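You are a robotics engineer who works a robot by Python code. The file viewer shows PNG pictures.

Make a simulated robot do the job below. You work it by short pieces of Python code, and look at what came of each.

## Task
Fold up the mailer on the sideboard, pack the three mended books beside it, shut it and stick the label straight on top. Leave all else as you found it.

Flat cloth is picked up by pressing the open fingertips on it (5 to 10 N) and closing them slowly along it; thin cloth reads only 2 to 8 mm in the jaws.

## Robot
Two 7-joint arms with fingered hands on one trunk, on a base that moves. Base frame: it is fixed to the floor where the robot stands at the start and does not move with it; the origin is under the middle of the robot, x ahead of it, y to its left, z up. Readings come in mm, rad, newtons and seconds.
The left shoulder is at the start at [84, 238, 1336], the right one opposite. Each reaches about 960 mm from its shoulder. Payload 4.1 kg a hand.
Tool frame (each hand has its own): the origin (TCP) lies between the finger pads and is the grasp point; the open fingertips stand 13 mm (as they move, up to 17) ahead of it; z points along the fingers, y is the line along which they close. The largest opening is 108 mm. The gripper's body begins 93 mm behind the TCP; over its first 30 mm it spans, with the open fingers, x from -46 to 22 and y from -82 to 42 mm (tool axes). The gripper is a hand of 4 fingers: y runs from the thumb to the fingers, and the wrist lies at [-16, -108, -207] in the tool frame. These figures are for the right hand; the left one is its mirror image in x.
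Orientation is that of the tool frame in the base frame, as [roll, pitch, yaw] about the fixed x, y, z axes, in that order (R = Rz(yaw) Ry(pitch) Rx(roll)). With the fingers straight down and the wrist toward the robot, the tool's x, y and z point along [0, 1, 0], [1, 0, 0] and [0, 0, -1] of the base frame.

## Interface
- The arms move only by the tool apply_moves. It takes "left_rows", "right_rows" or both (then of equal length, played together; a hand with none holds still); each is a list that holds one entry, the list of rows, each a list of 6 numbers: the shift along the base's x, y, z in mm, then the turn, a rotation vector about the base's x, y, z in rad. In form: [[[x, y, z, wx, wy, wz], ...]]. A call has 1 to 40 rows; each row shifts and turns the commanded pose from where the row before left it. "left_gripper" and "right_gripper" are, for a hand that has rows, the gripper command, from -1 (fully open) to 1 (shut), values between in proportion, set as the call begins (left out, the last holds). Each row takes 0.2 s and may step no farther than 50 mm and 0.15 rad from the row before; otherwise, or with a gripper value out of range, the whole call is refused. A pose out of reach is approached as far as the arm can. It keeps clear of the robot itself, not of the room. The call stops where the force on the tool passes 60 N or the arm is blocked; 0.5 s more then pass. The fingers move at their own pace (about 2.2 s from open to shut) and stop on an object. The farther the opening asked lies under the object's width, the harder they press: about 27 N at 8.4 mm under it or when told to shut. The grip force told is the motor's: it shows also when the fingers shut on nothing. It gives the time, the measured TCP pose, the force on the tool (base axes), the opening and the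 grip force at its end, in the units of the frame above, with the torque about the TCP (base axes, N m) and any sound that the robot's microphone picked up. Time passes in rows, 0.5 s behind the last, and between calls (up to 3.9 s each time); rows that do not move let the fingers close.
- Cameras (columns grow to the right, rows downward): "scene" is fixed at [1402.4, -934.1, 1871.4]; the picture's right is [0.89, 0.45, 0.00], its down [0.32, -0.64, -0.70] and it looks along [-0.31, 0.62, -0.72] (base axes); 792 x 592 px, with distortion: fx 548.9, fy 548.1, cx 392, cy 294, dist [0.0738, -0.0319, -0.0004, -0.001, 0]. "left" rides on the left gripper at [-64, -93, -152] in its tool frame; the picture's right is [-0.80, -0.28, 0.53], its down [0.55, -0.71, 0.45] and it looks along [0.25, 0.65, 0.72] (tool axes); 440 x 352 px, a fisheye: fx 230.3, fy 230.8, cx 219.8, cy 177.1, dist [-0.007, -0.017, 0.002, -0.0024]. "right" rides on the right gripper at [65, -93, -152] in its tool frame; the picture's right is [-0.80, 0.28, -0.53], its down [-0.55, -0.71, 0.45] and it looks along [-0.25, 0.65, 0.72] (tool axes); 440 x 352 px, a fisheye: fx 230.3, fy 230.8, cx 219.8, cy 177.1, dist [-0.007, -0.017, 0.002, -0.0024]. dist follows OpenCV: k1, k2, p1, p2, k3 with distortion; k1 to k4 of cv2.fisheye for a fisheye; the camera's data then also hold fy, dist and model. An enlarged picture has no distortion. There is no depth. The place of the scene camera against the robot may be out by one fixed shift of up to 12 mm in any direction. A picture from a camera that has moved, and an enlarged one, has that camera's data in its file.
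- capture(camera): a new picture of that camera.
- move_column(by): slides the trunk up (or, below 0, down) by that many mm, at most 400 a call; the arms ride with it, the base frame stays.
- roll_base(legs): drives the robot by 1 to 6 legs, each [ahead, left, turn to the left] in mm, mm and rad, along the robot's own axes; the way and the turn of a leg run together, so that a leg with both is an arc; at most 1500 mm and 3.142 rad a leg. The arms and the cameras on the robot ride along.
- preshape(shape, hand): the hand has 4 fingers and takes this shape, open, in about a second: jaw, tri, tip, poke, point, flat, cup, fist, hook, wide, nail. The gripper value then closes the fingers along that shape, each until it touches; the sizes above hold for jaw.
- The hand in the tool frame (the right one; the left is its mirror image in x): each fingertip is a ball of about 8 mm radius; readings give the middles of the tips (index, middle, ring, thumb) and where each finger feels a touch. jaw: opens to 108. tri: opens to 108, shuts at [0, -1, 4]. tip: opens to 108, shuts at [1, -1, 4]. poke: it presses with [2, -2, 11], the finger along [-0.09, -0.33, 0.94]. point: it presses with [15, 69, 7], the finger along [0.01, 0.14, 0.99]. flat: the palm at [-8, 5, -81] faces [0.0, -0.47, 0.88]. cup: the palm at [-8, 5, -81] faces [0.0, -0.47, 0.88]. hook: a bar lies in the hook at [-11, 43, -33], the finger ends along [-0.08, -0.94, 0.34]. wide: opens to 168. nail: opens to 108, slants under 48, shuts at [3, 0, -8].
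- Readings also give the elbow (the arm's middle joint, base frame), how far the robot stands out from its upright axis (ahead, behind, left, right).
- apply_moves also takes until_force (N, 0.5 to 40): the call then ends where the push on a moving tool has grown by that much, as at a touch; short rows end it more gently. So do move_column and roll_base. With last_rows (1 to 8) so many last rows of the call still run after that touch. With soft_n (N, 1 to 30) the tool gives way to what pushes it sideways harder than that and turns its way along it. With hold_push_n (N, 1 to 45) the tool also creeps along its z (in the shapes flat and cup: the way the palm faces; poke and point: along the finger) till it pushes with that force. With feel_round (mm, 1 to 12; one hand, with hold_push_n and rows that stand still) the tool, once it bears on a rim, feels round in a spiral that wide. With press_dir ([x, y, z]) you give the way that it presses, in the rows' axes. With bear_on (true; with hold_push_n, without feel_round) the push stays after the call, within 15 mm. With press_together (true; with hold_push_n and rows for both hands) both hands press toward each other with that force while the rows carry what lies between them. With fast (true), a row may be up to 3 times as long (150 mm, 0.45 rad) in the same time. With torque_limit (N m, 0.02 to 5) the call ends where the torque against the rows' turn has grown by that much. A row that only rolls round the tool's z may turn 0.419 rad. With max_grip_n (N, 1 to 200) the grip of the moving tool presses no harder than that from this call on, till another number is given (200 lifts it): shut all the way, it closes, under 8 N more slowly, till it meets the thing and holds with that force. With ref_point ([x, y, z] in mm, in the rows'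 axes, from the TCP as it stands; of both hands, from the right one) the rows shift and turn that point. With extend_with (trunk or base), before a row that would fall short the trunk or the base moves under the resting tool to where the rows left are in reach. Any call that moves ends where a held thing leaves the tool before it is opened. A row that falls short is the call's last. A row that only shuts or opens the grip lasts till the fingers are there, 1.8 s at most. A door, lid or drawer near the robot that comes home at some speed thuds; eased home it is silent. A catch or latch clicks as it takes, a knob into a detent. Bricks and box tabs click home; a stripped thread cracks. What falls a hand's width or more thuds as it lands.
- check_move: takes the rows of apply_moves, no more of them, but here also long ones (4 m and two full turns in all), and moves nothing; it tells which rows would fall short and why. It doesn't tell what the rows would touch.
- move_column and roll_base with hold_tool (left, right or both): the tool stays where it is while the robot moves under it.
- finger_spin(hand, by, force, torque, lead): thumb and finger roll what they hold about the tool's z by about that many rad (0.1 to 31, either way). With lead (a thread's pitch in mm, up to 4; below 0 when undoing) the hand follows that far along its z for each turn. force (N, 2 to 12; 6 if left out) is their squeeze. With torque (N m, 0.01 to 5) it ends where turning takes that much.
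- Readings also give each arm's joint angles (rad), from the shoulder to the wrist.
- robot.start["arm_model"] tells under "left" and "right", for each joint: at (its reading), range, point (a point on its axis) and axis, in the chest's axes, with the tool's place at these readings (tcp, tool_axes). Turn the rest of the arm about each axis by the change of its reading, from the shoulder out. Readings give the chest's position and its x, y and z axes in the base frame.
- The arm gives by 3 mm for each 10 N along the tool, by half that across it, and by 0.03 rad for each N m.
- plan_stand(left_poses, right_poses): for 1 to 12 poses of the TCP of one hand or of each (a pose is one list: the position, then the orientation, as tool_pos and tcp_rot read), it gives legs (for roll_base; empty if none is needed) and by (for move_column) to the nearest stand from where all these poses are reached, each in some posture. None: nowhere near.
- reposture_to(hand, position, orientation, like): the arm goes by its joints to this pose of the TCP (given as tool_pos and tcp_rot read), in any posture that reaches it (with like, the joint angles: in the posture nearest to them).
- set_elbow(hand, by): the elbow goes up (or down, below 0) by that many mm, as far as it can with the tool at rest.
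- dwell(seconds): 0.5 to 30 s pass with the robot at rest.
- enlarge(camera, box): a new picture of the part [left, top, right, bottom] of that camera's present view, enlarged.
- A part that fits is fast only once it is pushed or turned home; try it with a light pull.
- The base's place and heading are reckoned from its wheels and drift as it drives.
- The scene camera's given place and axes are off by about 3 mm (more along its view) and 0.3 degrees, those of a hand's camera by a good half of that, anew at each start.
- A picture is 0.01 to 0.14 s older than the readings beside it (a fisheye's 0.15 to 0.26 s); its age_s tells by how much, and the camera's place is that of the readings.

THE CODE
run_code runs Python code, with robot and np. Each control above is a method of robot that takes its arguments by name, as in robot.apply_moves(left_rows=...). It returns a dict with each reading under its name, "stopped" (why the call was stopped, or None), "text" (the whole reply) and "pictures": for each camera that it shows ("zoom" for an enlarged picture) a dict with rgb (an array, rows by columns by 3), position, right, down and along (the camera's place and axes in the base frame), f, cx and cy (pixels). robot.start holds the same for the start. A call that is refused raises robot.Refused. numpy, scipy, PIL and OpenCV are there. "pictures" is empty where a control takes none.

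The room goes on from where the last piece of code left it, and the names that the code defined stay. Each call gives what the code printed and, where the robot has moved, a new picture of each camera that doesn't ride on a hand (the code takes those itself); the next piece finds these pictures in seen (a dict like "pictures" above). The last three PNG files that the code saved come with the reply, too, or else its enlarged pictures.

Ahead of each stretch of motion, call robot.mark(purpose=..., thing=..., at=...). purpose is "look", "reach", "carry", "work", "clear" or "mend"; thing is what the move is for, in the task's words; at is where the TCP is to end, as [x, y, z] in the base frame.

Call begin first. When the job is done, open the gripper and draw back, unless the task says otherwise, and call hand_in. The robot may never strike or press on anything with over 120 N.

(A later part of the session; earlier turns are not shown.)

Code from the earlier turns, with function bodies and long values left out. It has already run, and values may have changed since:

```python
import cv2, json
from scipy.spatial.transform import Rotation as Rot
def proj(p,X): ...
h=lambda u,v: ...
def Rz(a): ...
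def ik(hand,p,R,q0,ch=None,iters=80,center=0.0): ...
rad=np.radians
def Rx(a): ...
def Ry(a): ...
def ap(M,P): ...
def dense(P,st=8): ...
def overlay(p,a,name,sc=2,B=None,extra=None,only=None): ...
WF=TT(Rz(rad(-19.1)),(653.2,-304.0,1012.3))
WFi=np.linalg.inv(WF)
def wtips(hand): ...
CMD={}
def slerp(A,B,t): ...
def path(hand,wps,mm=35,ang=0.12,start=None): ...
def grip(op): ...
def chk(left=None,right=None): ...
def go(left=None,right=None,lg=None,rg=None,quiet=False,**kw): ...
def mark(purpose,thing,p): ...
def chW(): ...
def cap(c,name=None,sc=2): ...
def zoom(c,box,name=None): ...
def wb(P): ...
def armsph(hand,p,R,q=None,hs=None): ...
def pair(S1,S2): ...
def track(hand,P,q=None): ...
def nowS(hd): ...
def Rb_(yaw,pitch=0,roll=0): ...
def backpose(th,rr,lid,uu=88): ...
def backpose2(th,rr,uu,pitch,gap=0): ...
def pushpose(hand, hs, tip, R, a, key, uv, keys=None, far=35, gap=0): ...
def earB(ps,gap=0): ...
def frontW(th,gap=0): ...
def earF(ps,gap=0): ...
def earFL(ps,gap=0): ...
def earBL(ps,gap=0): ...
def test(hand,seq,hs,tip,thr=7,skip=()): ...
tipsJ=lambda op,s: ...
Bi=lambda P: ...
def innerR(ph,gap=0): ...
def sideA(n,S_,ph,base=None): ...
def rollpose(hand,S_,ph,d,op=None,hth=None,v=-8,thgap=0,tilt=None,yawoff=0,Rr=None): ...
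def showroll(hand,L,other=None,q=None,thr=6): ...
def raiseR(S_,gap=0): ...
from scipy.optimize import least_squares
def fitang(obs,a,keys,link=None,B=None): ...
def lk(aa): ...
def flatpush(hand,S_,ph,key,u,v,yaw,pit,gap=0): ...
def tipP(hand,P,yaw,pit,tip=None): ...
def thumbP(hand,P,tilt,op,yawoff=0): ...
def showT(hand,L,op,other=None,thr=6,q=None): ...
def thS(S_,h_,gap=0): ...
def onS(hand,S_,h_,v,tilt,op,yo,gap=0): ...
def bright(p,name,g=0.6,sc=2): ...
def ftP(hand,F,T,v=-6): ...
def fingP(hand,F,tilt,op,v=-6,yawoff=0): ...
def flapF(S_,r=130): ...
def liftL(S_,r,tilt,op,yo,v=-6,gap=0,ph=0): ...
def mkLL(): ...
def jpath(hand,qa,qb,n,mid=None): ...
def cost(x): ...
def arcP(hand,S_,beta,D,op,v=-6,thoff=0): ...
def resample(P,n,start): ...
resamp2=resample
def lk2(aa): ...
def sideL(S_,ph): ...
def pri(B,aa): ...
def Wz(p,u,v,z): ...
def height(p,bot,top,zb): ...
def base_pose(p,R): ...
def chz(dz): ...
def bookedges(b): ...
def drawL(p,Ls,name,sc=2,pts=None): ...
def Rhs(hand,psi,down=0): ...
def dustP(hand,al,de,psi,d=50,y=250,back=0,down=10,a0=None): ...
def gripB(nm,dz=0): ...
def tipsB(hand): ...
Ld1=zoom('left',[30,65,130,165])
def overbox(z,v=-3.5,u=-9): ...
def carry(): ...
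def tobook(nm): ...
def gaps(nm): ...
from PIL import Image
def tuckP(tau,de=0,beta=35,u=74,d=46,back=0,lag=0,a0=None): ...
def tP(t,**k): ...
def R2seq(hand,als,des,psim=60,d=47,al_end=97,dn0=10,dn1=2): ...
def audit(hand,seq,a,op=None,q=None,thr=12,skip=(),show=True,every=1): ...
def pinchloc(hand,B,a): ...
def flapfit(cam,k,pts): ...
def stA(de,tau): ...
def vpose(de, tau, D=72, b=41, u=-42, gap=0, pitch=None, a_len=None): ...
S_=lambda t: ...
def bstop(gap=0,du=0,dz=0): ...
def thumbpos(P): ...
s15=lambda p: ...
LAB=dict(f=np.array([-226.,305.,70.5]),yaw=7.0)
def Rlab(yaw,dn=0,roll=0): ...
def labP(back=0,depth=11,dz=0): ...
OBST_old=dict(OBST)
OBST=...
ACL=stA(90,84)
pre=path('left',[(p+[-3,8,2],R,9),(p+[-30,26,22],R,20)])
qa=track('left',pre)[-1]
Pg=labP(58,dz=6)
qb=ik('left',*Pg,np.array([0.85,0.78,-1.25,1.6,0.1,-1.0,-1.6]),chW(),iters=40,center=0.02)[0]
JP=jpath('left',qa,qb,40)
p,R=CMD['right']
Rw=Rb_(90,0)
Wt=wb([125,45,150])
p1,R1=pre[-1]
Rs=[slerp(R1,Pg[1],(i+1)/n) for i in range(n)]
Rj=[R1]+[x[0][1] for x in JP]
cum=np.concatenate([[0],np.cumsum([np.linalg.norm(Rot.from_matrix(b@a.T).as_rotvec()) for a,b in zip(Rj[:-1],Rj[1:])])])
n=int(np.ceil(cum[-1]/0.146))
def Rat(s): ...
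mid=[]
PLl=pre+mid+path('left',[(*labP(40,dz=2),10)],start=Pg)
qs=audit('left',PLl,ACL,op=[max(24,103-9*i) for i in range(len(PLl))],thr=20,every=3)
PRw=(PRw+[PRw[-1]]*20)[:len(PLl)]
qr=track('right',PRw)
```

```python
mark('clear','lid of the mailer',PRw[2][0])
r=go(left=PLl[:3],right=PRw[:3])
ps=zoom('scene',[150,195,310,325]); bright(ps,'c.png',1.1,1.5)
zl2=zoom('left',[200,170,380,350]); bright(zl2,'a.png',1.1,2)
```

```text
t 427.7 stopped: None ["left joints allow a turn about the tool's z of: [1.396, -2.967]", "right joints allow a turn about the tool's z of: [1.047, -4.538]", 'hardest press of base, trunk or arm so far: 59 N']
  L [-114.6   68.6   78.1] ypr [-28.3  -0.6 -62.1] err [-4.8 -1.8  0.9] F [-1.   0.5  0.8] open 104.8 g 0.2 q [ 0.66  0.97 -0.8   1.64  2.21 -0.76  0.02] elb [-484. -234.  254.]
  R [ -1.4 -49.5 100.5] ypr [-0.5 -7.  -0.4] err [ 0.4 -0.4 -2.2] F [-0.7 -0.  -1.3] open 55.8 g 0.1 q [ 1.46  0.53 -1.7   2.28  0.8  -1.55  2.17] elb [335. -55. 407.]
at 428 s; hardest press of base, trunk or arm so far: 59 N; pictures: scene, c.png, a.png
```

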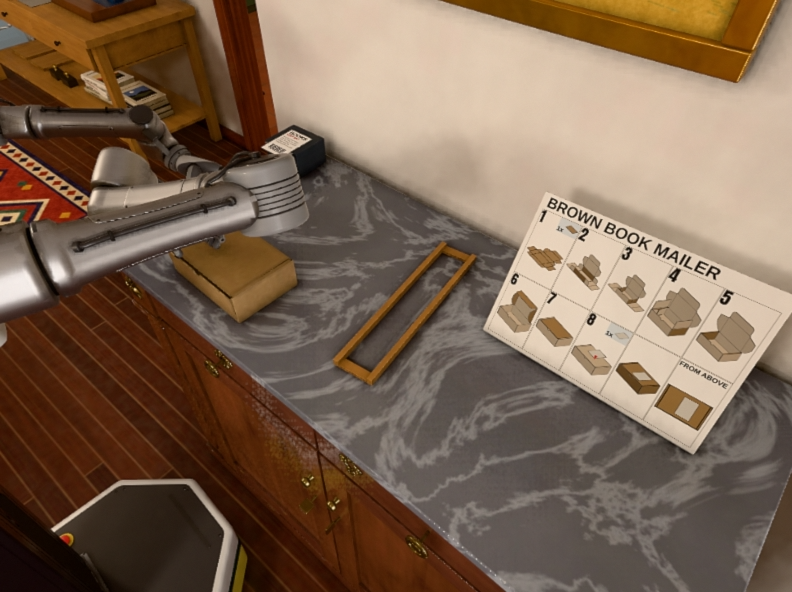

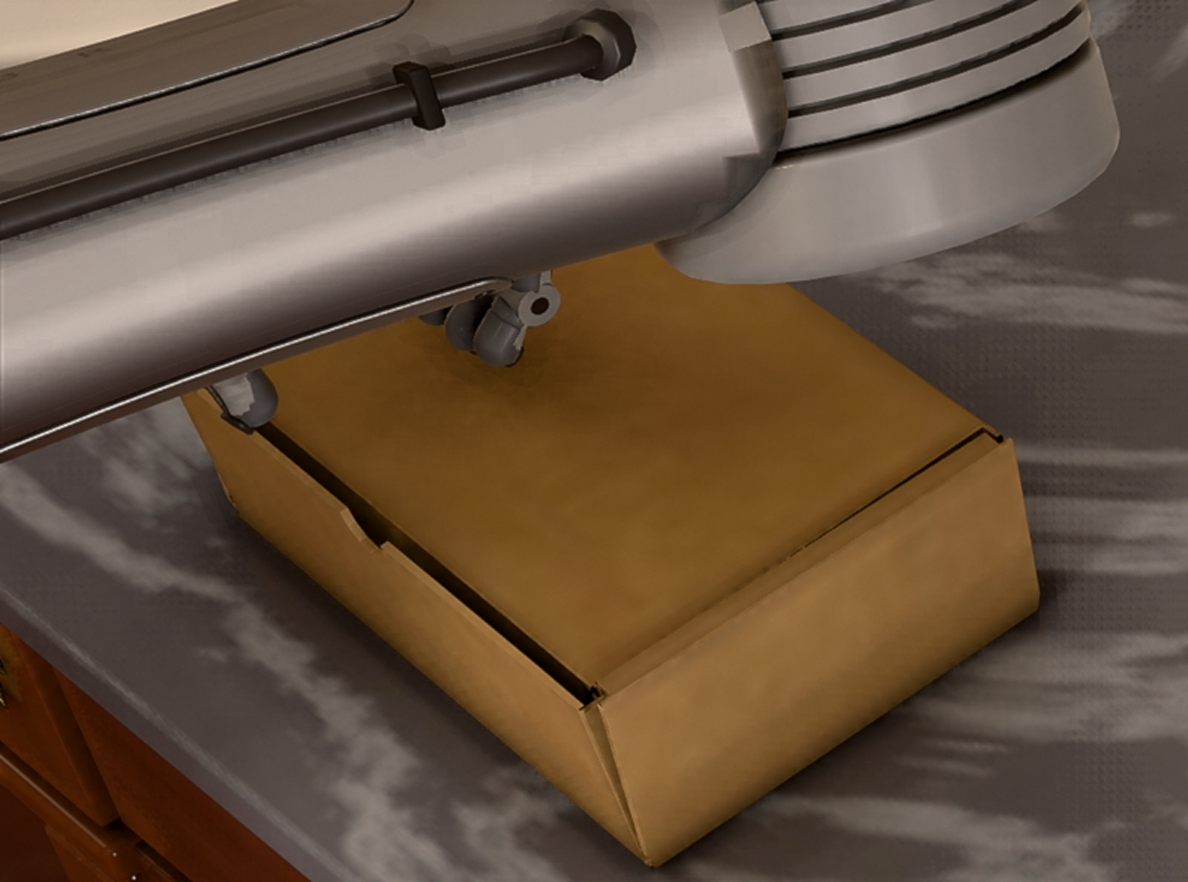

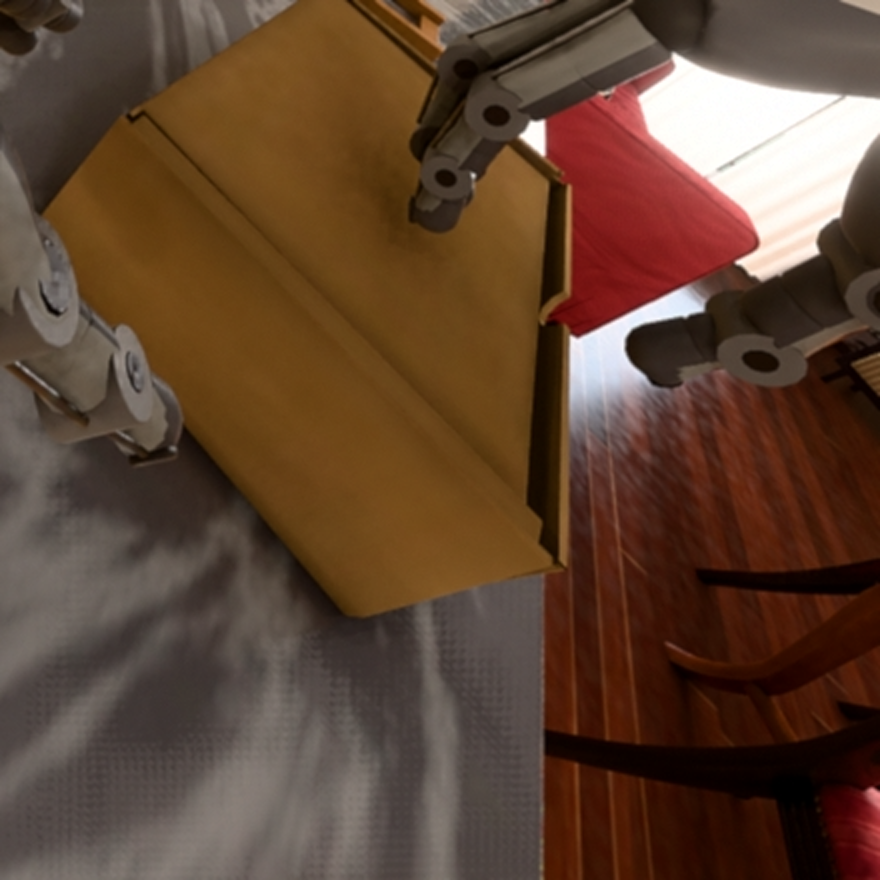

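```python
mark('reach','label',labP(0)[0])
r=go(left=PLl[3:28],right=PRw[3:28],lg=grip(24),rg=grip(36))
Zl=zoom('left',[130,60,380,310]); 
def labE(L,R=None):
    R=Rz(rad(L['yaw'])) if R is None else R
    c=[L['f']+R@[x,y,0] for x,y in((-38,0),(38,0),(38,114),(-38,114))]
    return c
def drawLab(p,c,name,pts=None,sc=2):
    im=cv2.resize(np.asarray(p['rgb']),None,fx=sc,fy=sc,interpolation=cv2.INTER_CUBIC)
    uv=(proj(p,ap(WF,dense([tuple(x) for x in c])))+.5)*sc-.5; cv2.polylines(im,[(uv*16).astype(np.int32)],True,(0,255,255),1,cv2.LINE_AA,4)
    if pts is not None:
        for q in (proj(p,pts)+.5)*sc-.5: cv2.circle(im,(int(round(q[0])),int(round(q[1]))),3,(255,0,255),1)
    Image.fromarray(im).save(name)
drawLab(Zl,labE(LAB),'a.png',tipsB('left'))
pr=cap('right'); overlay(pr,ACL,'b.png',2,only=('lid','B','F','Rl','Rr'))
Zs=zoom('scene',[215,105,335,205]); drawLab(Zs,labE(LAB),'c.png',tipsB('left'),sc=1.5)
```

```text
t 433.9 stopped: None ["left joints allow a turn about the tool's z of: [2.793, -3.665]", "right joints allow a turn about the tool's z of: [0.175, -2.967]", 'hardest press of base, trunk or arm so far: 59 N']
  L [-229.7  253.    75.7] ypr [-172.8  -89.9    0.3] err [-3.9 -1.2 -0.3] F [-0.5  0.8  0.3] open 23.0 g 0.1 q [ 1.08  0.9  -1.68  1.67  0.11 -0.97 -1.22] elb [-428. -143.  330.]
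  R [165.8  49.3 148.2] ypr [89.5  0.1  0. ] err [-0.4 -0.6 -2.3] F [ 0.2 -0.2 -0.2] open 37.8 g 0.0 q [ 1.61  1.09 -1.75  1.98  2.1  -0.58 -0.71] elb [ 506. -141.  515.]
at 434 s; hardest press of base, trunk or arm so far: 59 N; pictures: scene, a.png, b.png, c.png
```

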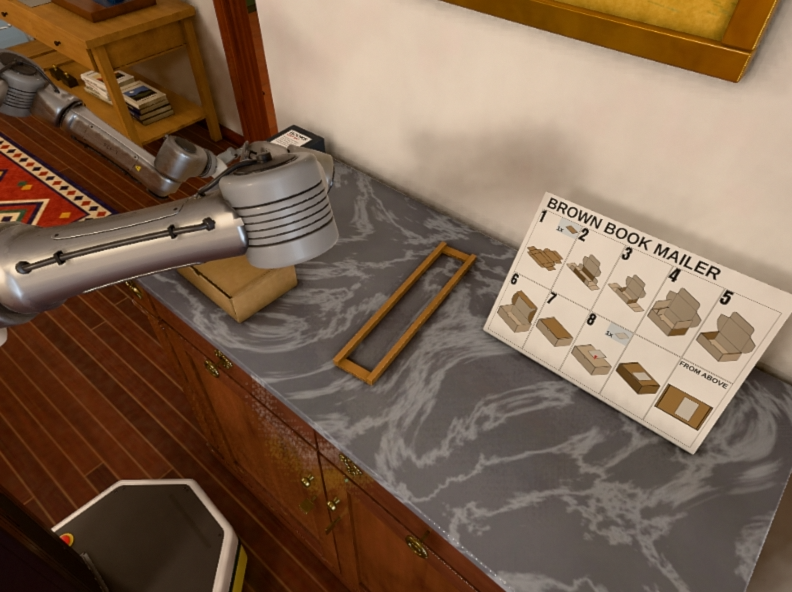

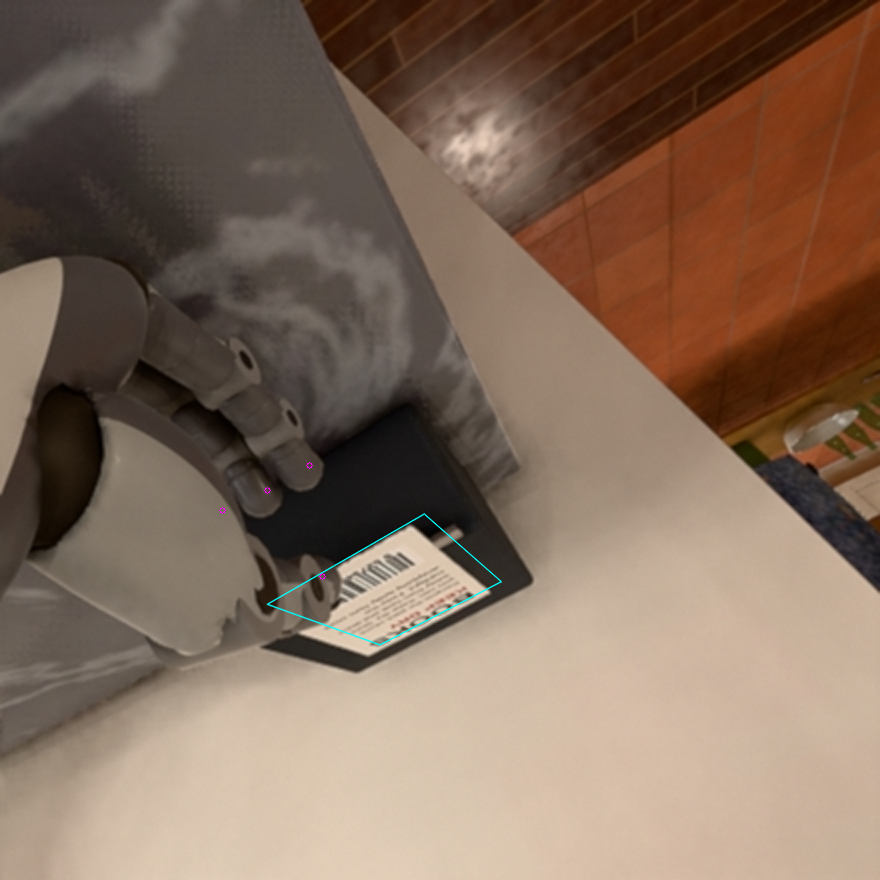

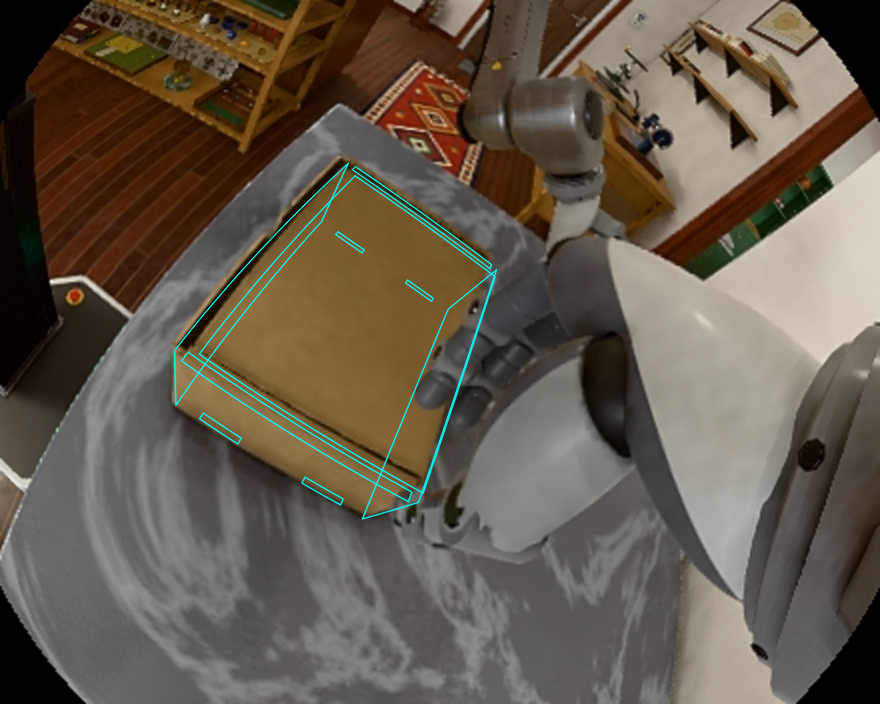

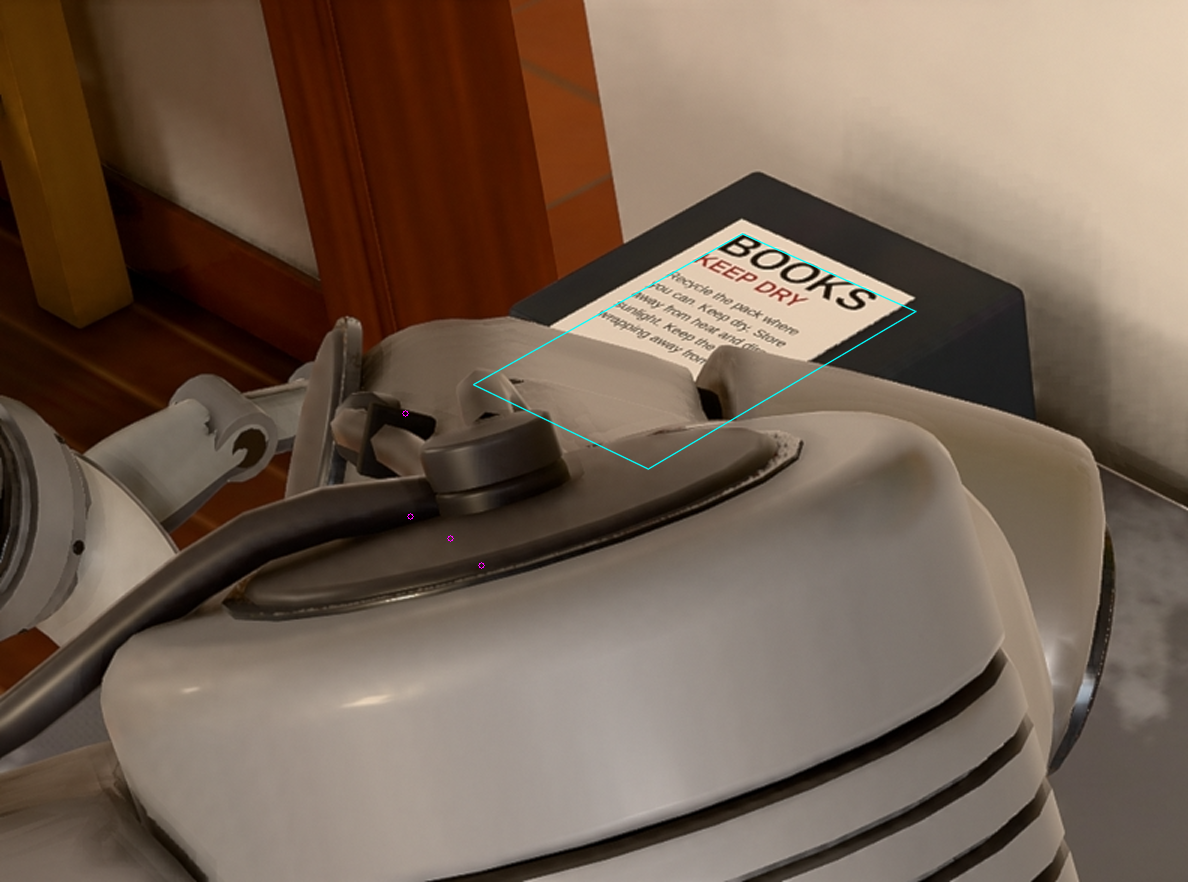

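```python
Zl2=zoom('left',[195,175,295,275]); drawLab(Zl2,labE(LAB),'a.png',tipsB('left')); bright(Zl2,'b.png',1.3,2)
```

```text
at 434 s; hardest press of base, trunk or arm so far: 59 N; pictures: a.png, b.png
```

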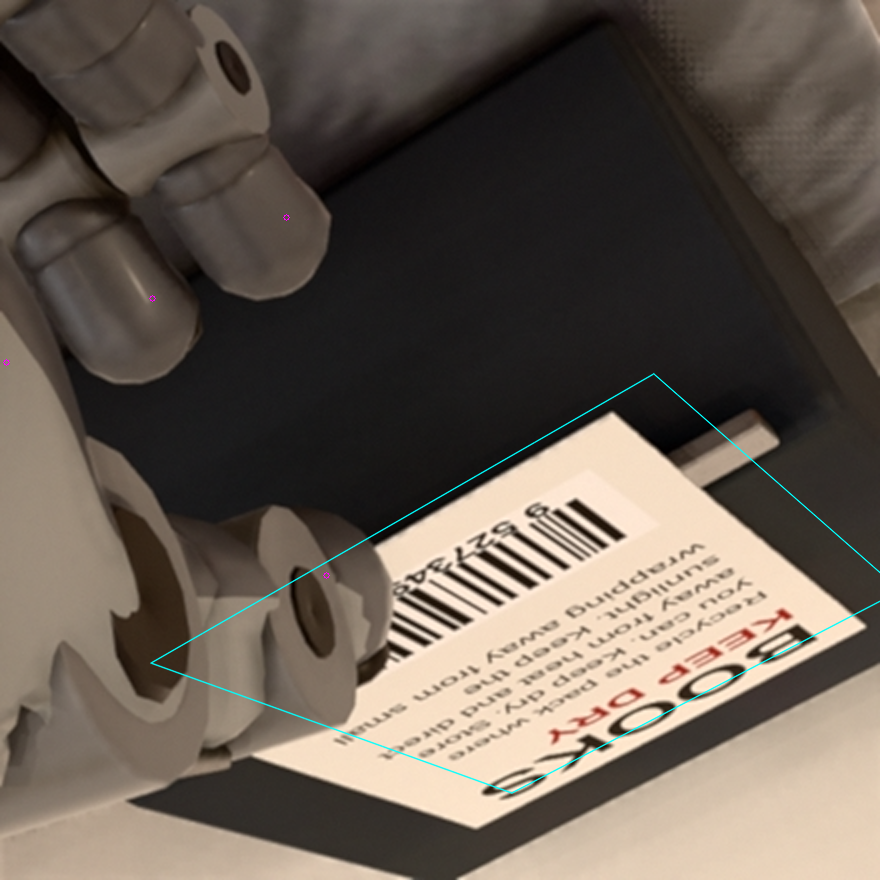

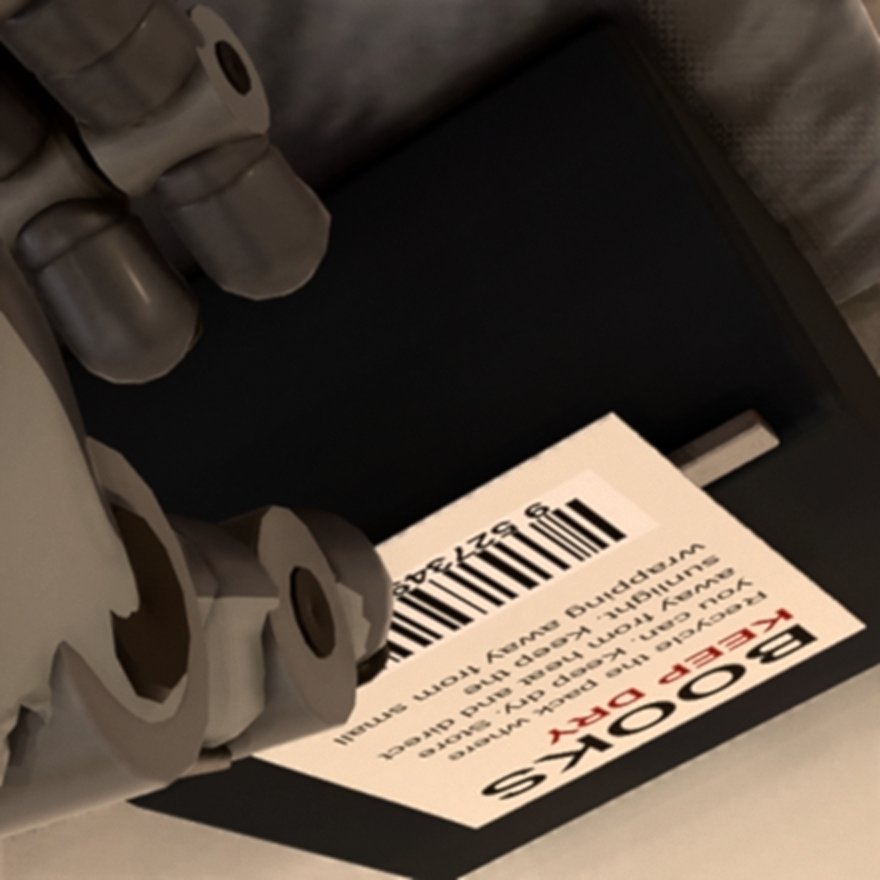

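```python
def ray(cam,u,v):
    d=np.array(cam['along'])+np.array(cam['right'])*(u-cam['cx'])/cam['f']+np.array(cam['down'])*(v-cam['cy'])/cam['f']; return ap(WFi,np.array(cam['position'],float)),WFi[:3,:3]@d/np.linalg.norm(d)
def labfit(pts,lines=(),x0=None,free=4,w=76,l=114,verbose=True):
    # pts: (cam,u,v,(x,y)) ; lines: (cam,u,v,(x0,y0),(x1,y1))
    def mk(x): return np.array(x[:3]),Rz(rad(x[3]))@Rx(rad(x[4] if free>4 else 0))@Ry(rad(x[5] if free>5 else 0))
    def f(x):
        o,R=mk(x); out=[]
        for c,u,v,q in pts:
            X=ap(WF,o+R@[q[0]*w/76,q[1]*l/114,0])[None]; d=np.linalg.norm(X[0]-c['position']); out+=list((proj(c,X)[0]-[u,v])*d/c['f'])
        for c,u,v,q0,q1 in lines:
            X=ap(WF,np.array([o+R@[q[0]*w/76,q[1]*l/114,0] for q in(q0,q1)])); a,b=proj(c,X); d=np.linalg.norm(X[0]-c['position']); n=np.array([-(b-a)[1],(b-a)[0]]); out.append(n@([u,v]-a)/np.linalg.norm(n)*d/c['f'])
        return np.array(out)
    s=least_squares(f,(x0 or [-226,305,70,7,0,0])[:free])
    if verbose: print(s.x.round(1),'res',s.fun.round(1))
    return s.x
cFL,cFR,cBR,cBL=(-38,0),(38,0),(38,114),(-38,114)
for du,dv in((0,0),(14,-10)):
    hh=lambda u,v:h(u+du,v+dv)
    PT=[(Zl2,*hh(612,412),cFL),(Zl2,*hh(866,626),cBL),(Zl2,*hh(478,829),cBR)]; LN=[(Zl2,*hh(377,545),cFL,cFR),(Zl2,*hh(250,756),cFR,cBR)]
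    labfit(PT,LN)
    labfit(PT+[(Ld1,*h(430,352),cBL),(Ld1,*h(693,455),cBR),(Ld1,*h(496,620),cFL)],LN)
print(Wz(Zl2,*h(612+14,22-10),-1.5), Wz(Zl2,*h(755+14,410-10),70), Wz(Zl2,*h(779+14,442-10),70))
```

```text
[-219.6  300.9   74.5    6.6] res [-0.1  0.3  0.5 -0.1 -0.5 -0.2  0.3  0.2]
[-222.2  298.9   74.2    6.5] res [ 1.7 -1.9  2.6 -2.2  1.1 -2.   1.7 -1.4  2.6  0.4  2.9 -0.8 -0.7  2.2]
[-221.6  301.7   73.8    6.9] res [-0.1  0.2  0.4 -0.1 -0.5 -0.1  0.3  0.2]
[-223.   298.1   74.3    6.6] res [ 0.6 -1.3  1.  -1.  -0.7 -0.7 -0.1 -1.7  1.4  0.2  1.7 -0.6 -0.7  0.9]
[ -564.72 -1041.12    -1.5 ] [ -302.03 -1951.65    70.  ] [ -257.08 -2061.55    70.  ]
at 434 s; hardest press of base, trunk or arm so far: 59 N; pictures: none, as the robot has not moved
```

```python
LAB=dict(f=np.array([-222.,300.5,74.]),yaw=6.7)
eL=np.array([3.8,1.2,-0.3])
P=path('left',[(labP(20)[0]+eL,labP()[1],13),(labP(0)[0]+eL,labP()[1],7)])
r=go(left=P,lg=grip(18))
Zl3=zoom('left',[170,170,330,330]); drawLab(Zl3,labE(LAB),'a.png',tipsB('left'))
print((wtips('left')-LAB['f'])@Rz(rad(LAB['yaw'])))
```

```text
t 435.5 stopped: None ["left joints allow a turn about the tool's z of: [2.793, -4.363]", 'hardest press of base, trunk or arm so far: 59 N']
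  L [-228.2  306.9   72.4] ypr [-173.3  -89.9    0.3] err [-3.2 -1.5 -0.8] F [ 0.1 -0.5  0.5] open 18.6 g 0.1 q [ 1.13  0.82 -1.69  1.46  0.18 -0.84 -1.26] elb [-402. -121.  330.]
[[-13.33  11.67 -17.15]
 [  4.58  11.97 -18.36]
 [ 22.49   7.38 -19.26]
 [ -5.29  10.04  15.69]]
at 435 s; hardest press of base, trunk or arm so far: 59 N; pictures: scene, a.png
```

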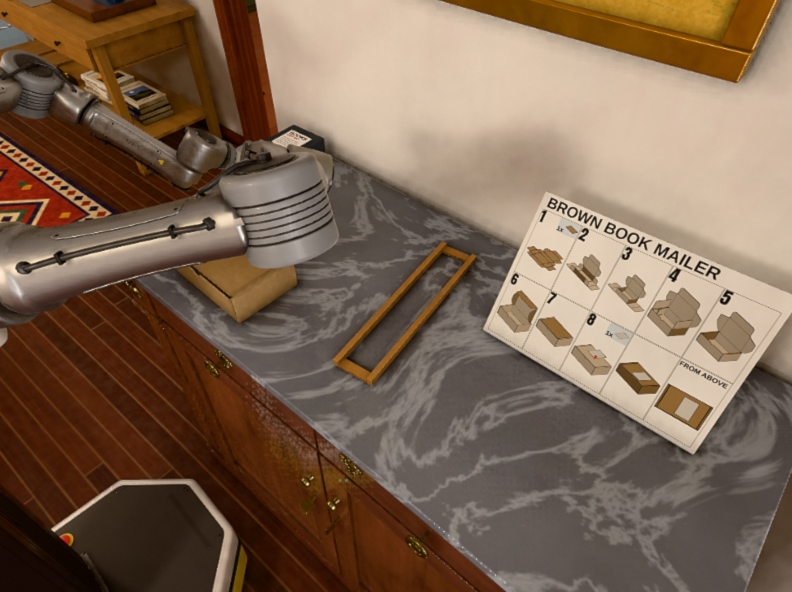

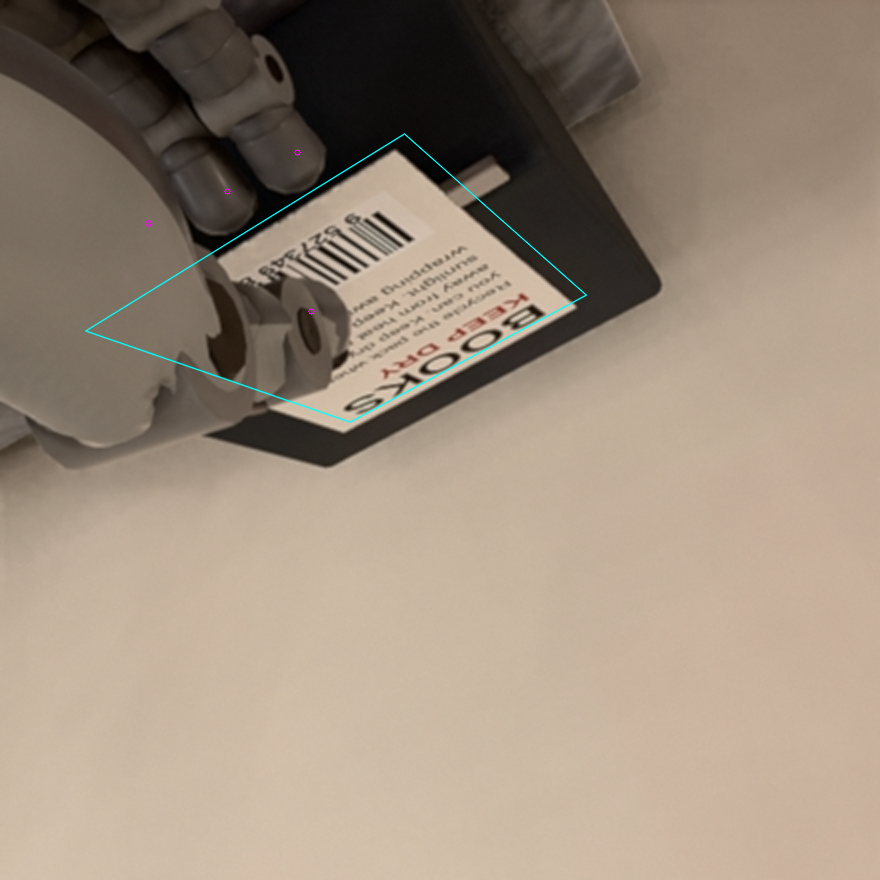

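```python
h2=lambda u,v:h(u+14,v-10); h3=lambda u,v:h(u+9,v-6.5)
PT2=[(Zl2,*h2(612,412),cFL),(Zl2,*h2(866,626),cBL),(Zl2,*h2(478,829),cBR)]; LN2=[(Zl2,*h2(377,545),cFL,cFR),(Zl2,*h2(250,756),cFR,cBR)]
PT3=[(Zl3,*h3(395,151),cFL),(Zl3,*h3(577,307),cBL),(Zl3,*h3(343,432),cBR)]; LN3=[(Zl3,*h3(218,256),cFL,cFR),(Zl3,*h3(272,408),cFR,cBR)]
labfit(PT3,LN3); x=labfit(PT2+PT3,LN2+LN3)
print((wtips('left')-x[:3])@Rz(rad(x[3])))
```

```text
[-221.   302.9   74.4    6.9] res [-0.1 -0.2 -0.  -0.3 -0.1  0.1  0.5 -0.1]
[-221.2  303.1   73.8    6.9] res [-0.1  0.9  0.1  0.5 -0.5  0.4  0.  -0.7 -0.1 -0.9 -0.1 -0.6  0.8 -0.1  0.1  0.4]
[[-14.37   9.22 -16.93]
 [  3.53   9.47 -18.14]
 [ 21.43   4.81 -19.04]
 [ -6.34   7.57  15.91]]
at 435 s; hardest press of base, trunk or arm so far: 59 N; pictures: none, as the robot has not moved
```

```python
LAB=dict(f=x[:3].copy(),yaw=x[3])
p,R=CMD['left']; q=p+R@[0,0,3.2]+[0,0,0.8]
r=go(left=[(q,R)]*3,lg=1,max_grip_n=14)
Zl4=zoom('left',[170,170,330,330]); drawLab(Zl4,labE(LAB),'a.png',tipsB('left'))
print((wtips('left')-LAB['f'])@Rz(rad(LAB['yaw'])))
```

```text
t 436.6 stopped: None ['left_mean force: [0.21, -0.07, 0.27]', 'left_touch: [[-5.7, -1.7, 4.6], [10.4, -0.7, 4.6], -, [-1.1, -0.9, 2.1]]', 'right_mean force: [0.39, 0.3, -0.19]', "left joints allow a turn about the tool's z of: [2.793, -4.538]", 'hardest press of base, trunk or arm so far: 59 N']
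  L [-228.5  309.4   73.9] ypr [-173.1  -89.9    0.2] err [-3.1 -2.3 -0.1] F [ 0.2 -0.3  0. ] open 0.0 g 9.8 q [ 1.14  0.82 -1.69  1.45  0.19 -0.83 -1.26] elb [-398. -118.  334.]
[[-15.66  10.98  -5.52]
 [  1.84  11.58  -6.26]
 [ 19.64   7.08  -6.48]
 [ -7.72  10.9    8.71]]
at 437 s; hardest press of base, trunk or arm so far: 59 N; pictures: scene, a.png
```

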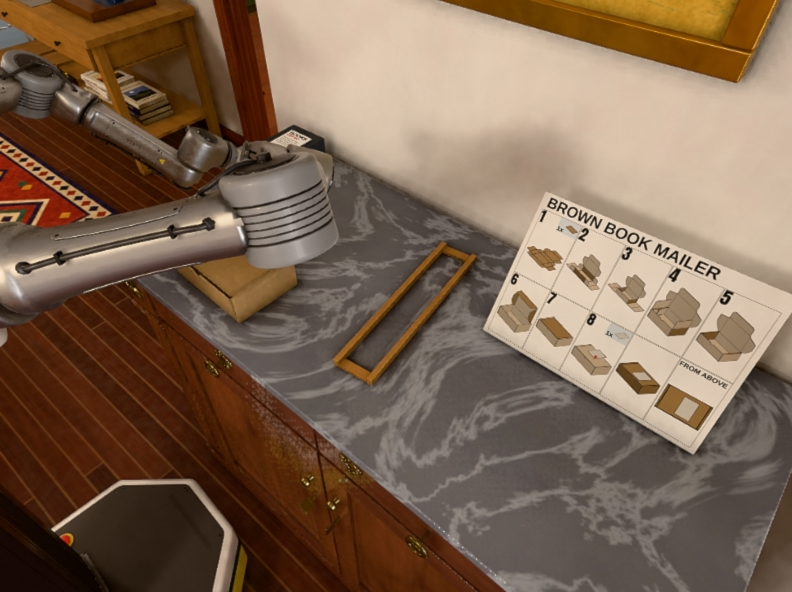

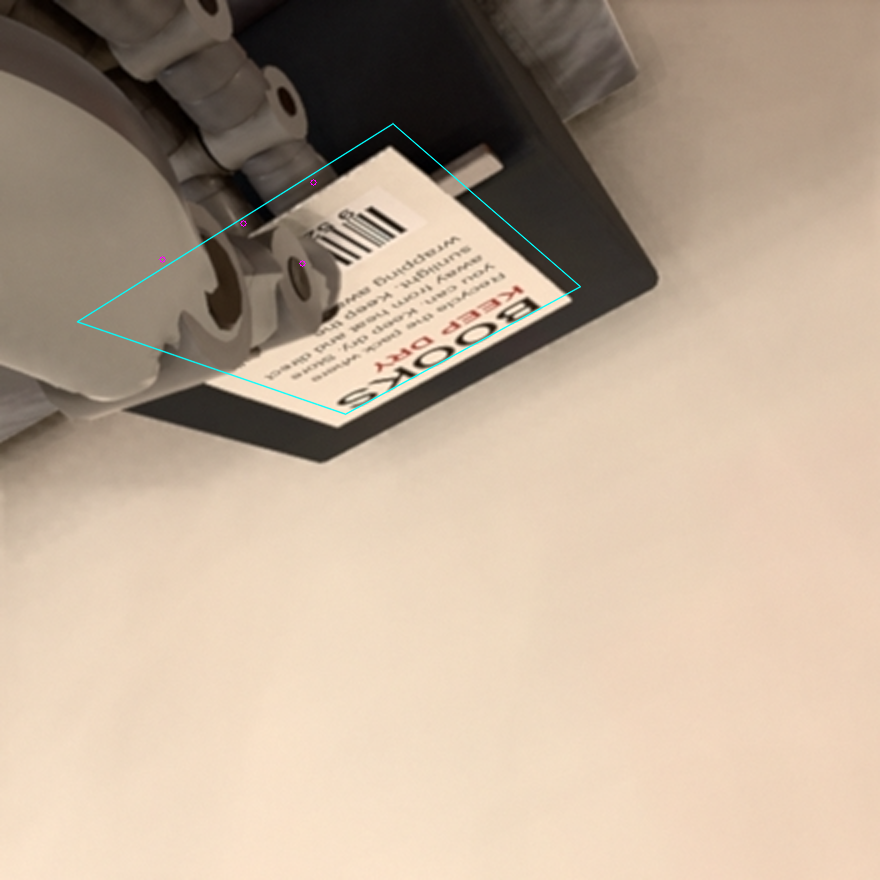

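```python
p,R=CMD['left']
mark('carry','label',wb([15,-42,115]))
r=go(left=[(p+R@[0,0,-b]+[0,0,z],R) for b,z in((0.3,3),(1,7),(2.5,12),(5,18),(9,25))],until_force=7)
Zl5=zoom('left',[170,140,350,320]); bright(Zl5,'a.png',1.0,2)
Zs=zoom('scene',[235,105,335,185]); bright(Zs,'b.png',1.1,1.2)
```

```text
t 438.2 stopped: None ['left_touch: [[-5.4, 1.5, 2.3], [8.0, -1.0, 2.1], -, [0.1, -0.8, 2.8]]', "left joints allow a turn about the tool's z of: [2.793, -4.189]", 'hardest press of base, trunk or arm so far: 59 N']
  L [-227.5  301.7   98.9] ypr [-173.3  -89.9    0.3] err [-3.2 -1.  -0.1] F [-0.3  0.5  0. ] open 0.0 g 9.9 q [ 1.17  0.86 -1.69  1.54  0.22 -0.88 -1.28] elb [-411. -126.  350.]
at 438 s; hardest press of base, trunk or arm so far: 59 N; pictures: scene, a.png, b.png
```

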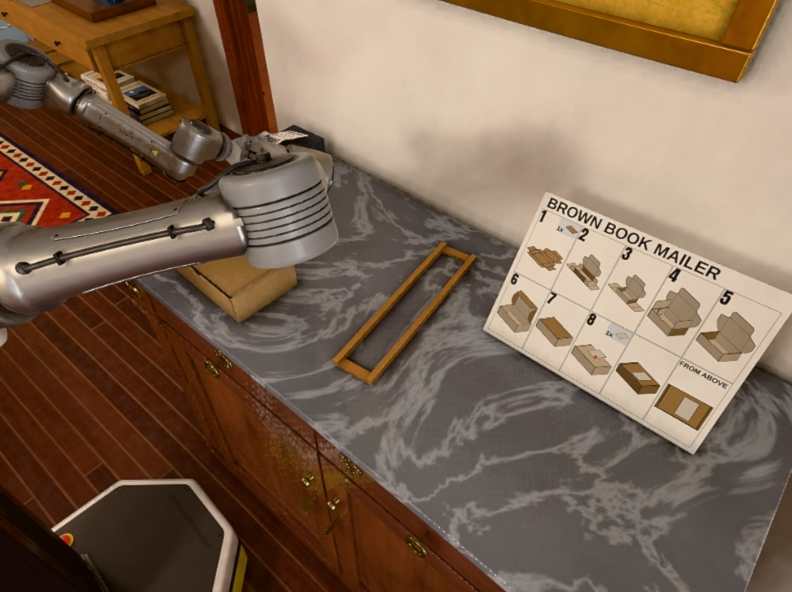

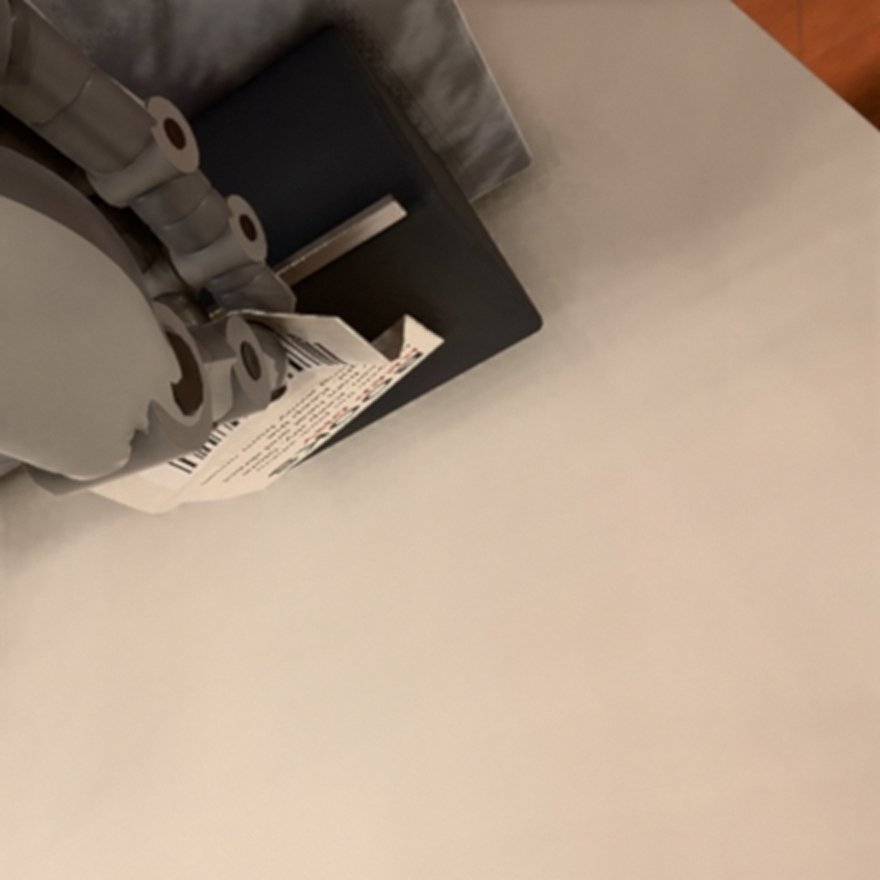

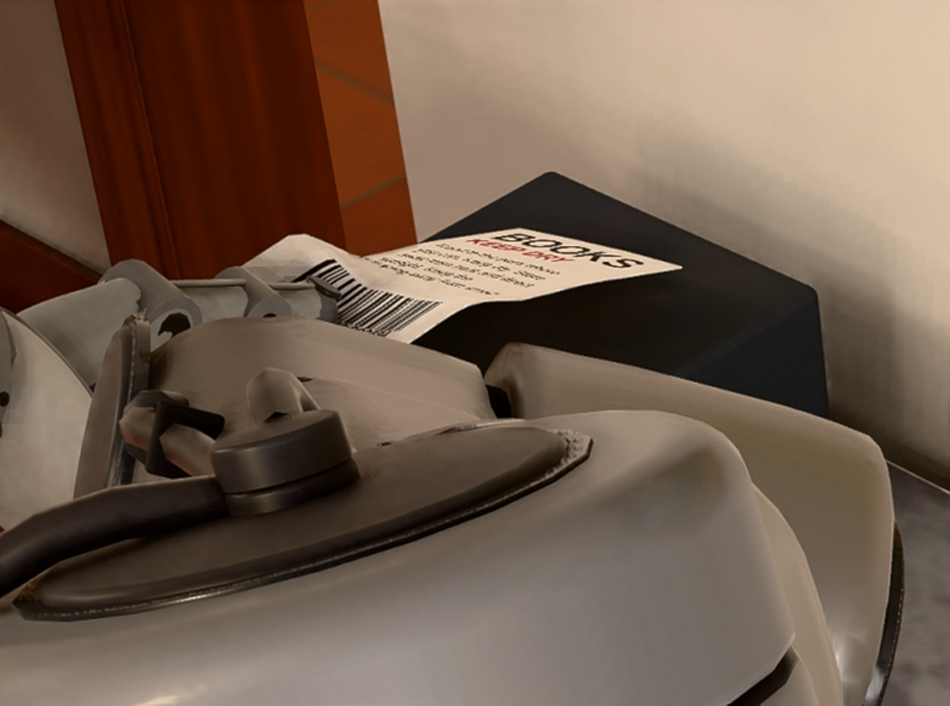

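```python
Zl6=zoom('left',[190,185,275,255]); bright(Zl6,'a.png',1.0,2)
Zs=zoom('scene',[258,122,316,156]); bright(Zs,'b.png',1.1,1.4)
r2=robot.dwell(seconds=0.5) if False else None
pr=cap('right'); bright(pr,'c.png',1.0,2)
```

```text
at 438 s; hardest press of base, trunk or arm so far: 59 N; pictures: a.png, b.png, c.png
```

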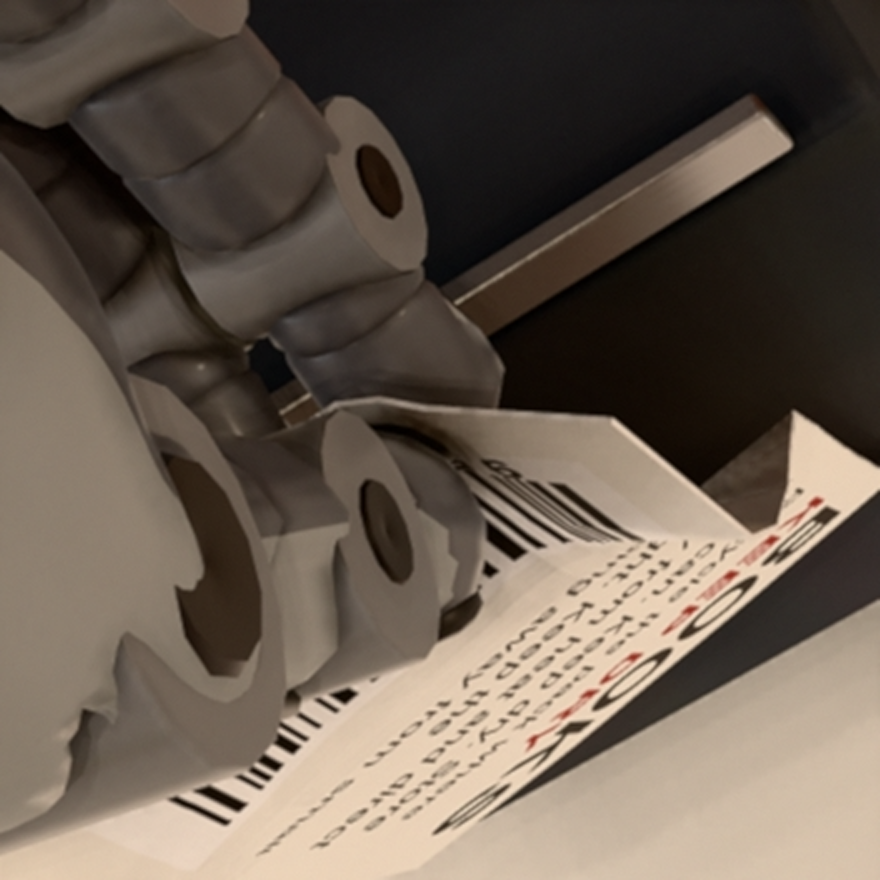

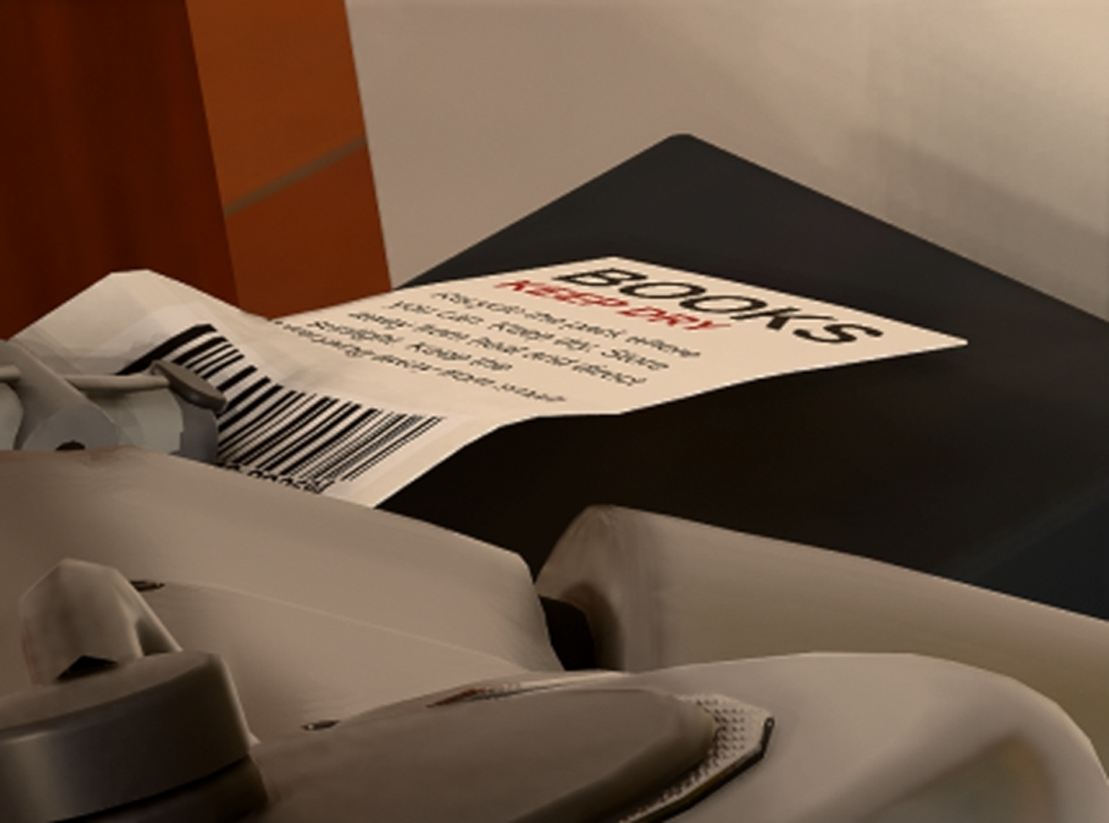

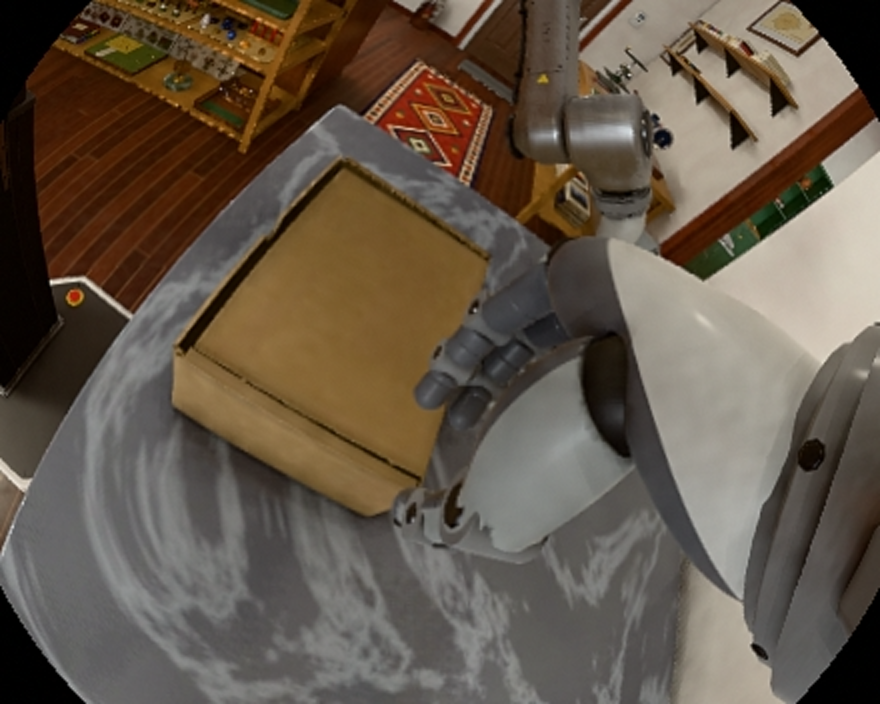

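```python
s14=lambda p:((p[0]+.5)/1.4-.5,(p[1]+.5)/1.4-.5)
for z in(74,78,82): print(z,Wz(Zs,*s14((612,257)),z).round(1),Wz(Zs,*s14((967,342)),z).round(1))
print('before',Wz(seenZ:=Zs,*s14((612,257)),74) if False else '', [(-279.6,415.5),(-203.4,424.1)])
p,R=CMD['left']
PC=path('left',[(p+[2,-10,35],R,12),(p+[10,-30,75],R,20),(np.array([-170,215,205.]),Rlab(5,0),28)])
qs=audit('left',PC,ACL,op=0,thr=20,every=3); print(pair(armsph('left',*PC[-1],qs[-1]),nowS('right')))
_=chk(left=PC)
```

```text
74 [665.8 -83.6  74. ] [652.9 -94.6  74. ]
78 [672.8 -85.4  78. ] [659.7 -96.6  78. ]
82 [679.8 -87.2  82. ] [666.5 -98.5  82. ]
before  [(-279.6, 415.5), (-203.4, 424.1)]
0 [-265.  295.  107.] [ 1.16  0.86 -1.65  1.55  0.24 -0.9  -1.32] arm-table 129 
3 [-264.  287.  134.] [ 1.14  0.89 -1.56  1.63  0.27 -0.97 -1.4 ] arm-table 154 
6 [-256.  267.  174.] [ 1.15  0.94 -1.5   1.77  0.31 -1.08 -1.45] arm-table 194 
9 [-211.  210.  204.] [ 1.15  0.95 -1.47  2.    0.31 -1.27 -1.43] arm-table 225 
left least arm-table 129
flange/f1:216
check 10 rows: every row is in reach
left fingertips at the last pose, as now bent (base frame): [[552.0, -40.0, 1211.0], [570.0, -44.0, 1212.0], [586.0, -52.0, 1215.0], [559.0, -43.0, 1223.0]]
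at 438 s; hardest press of base, trunk or arm so far: 59 N; pictures: scene
```

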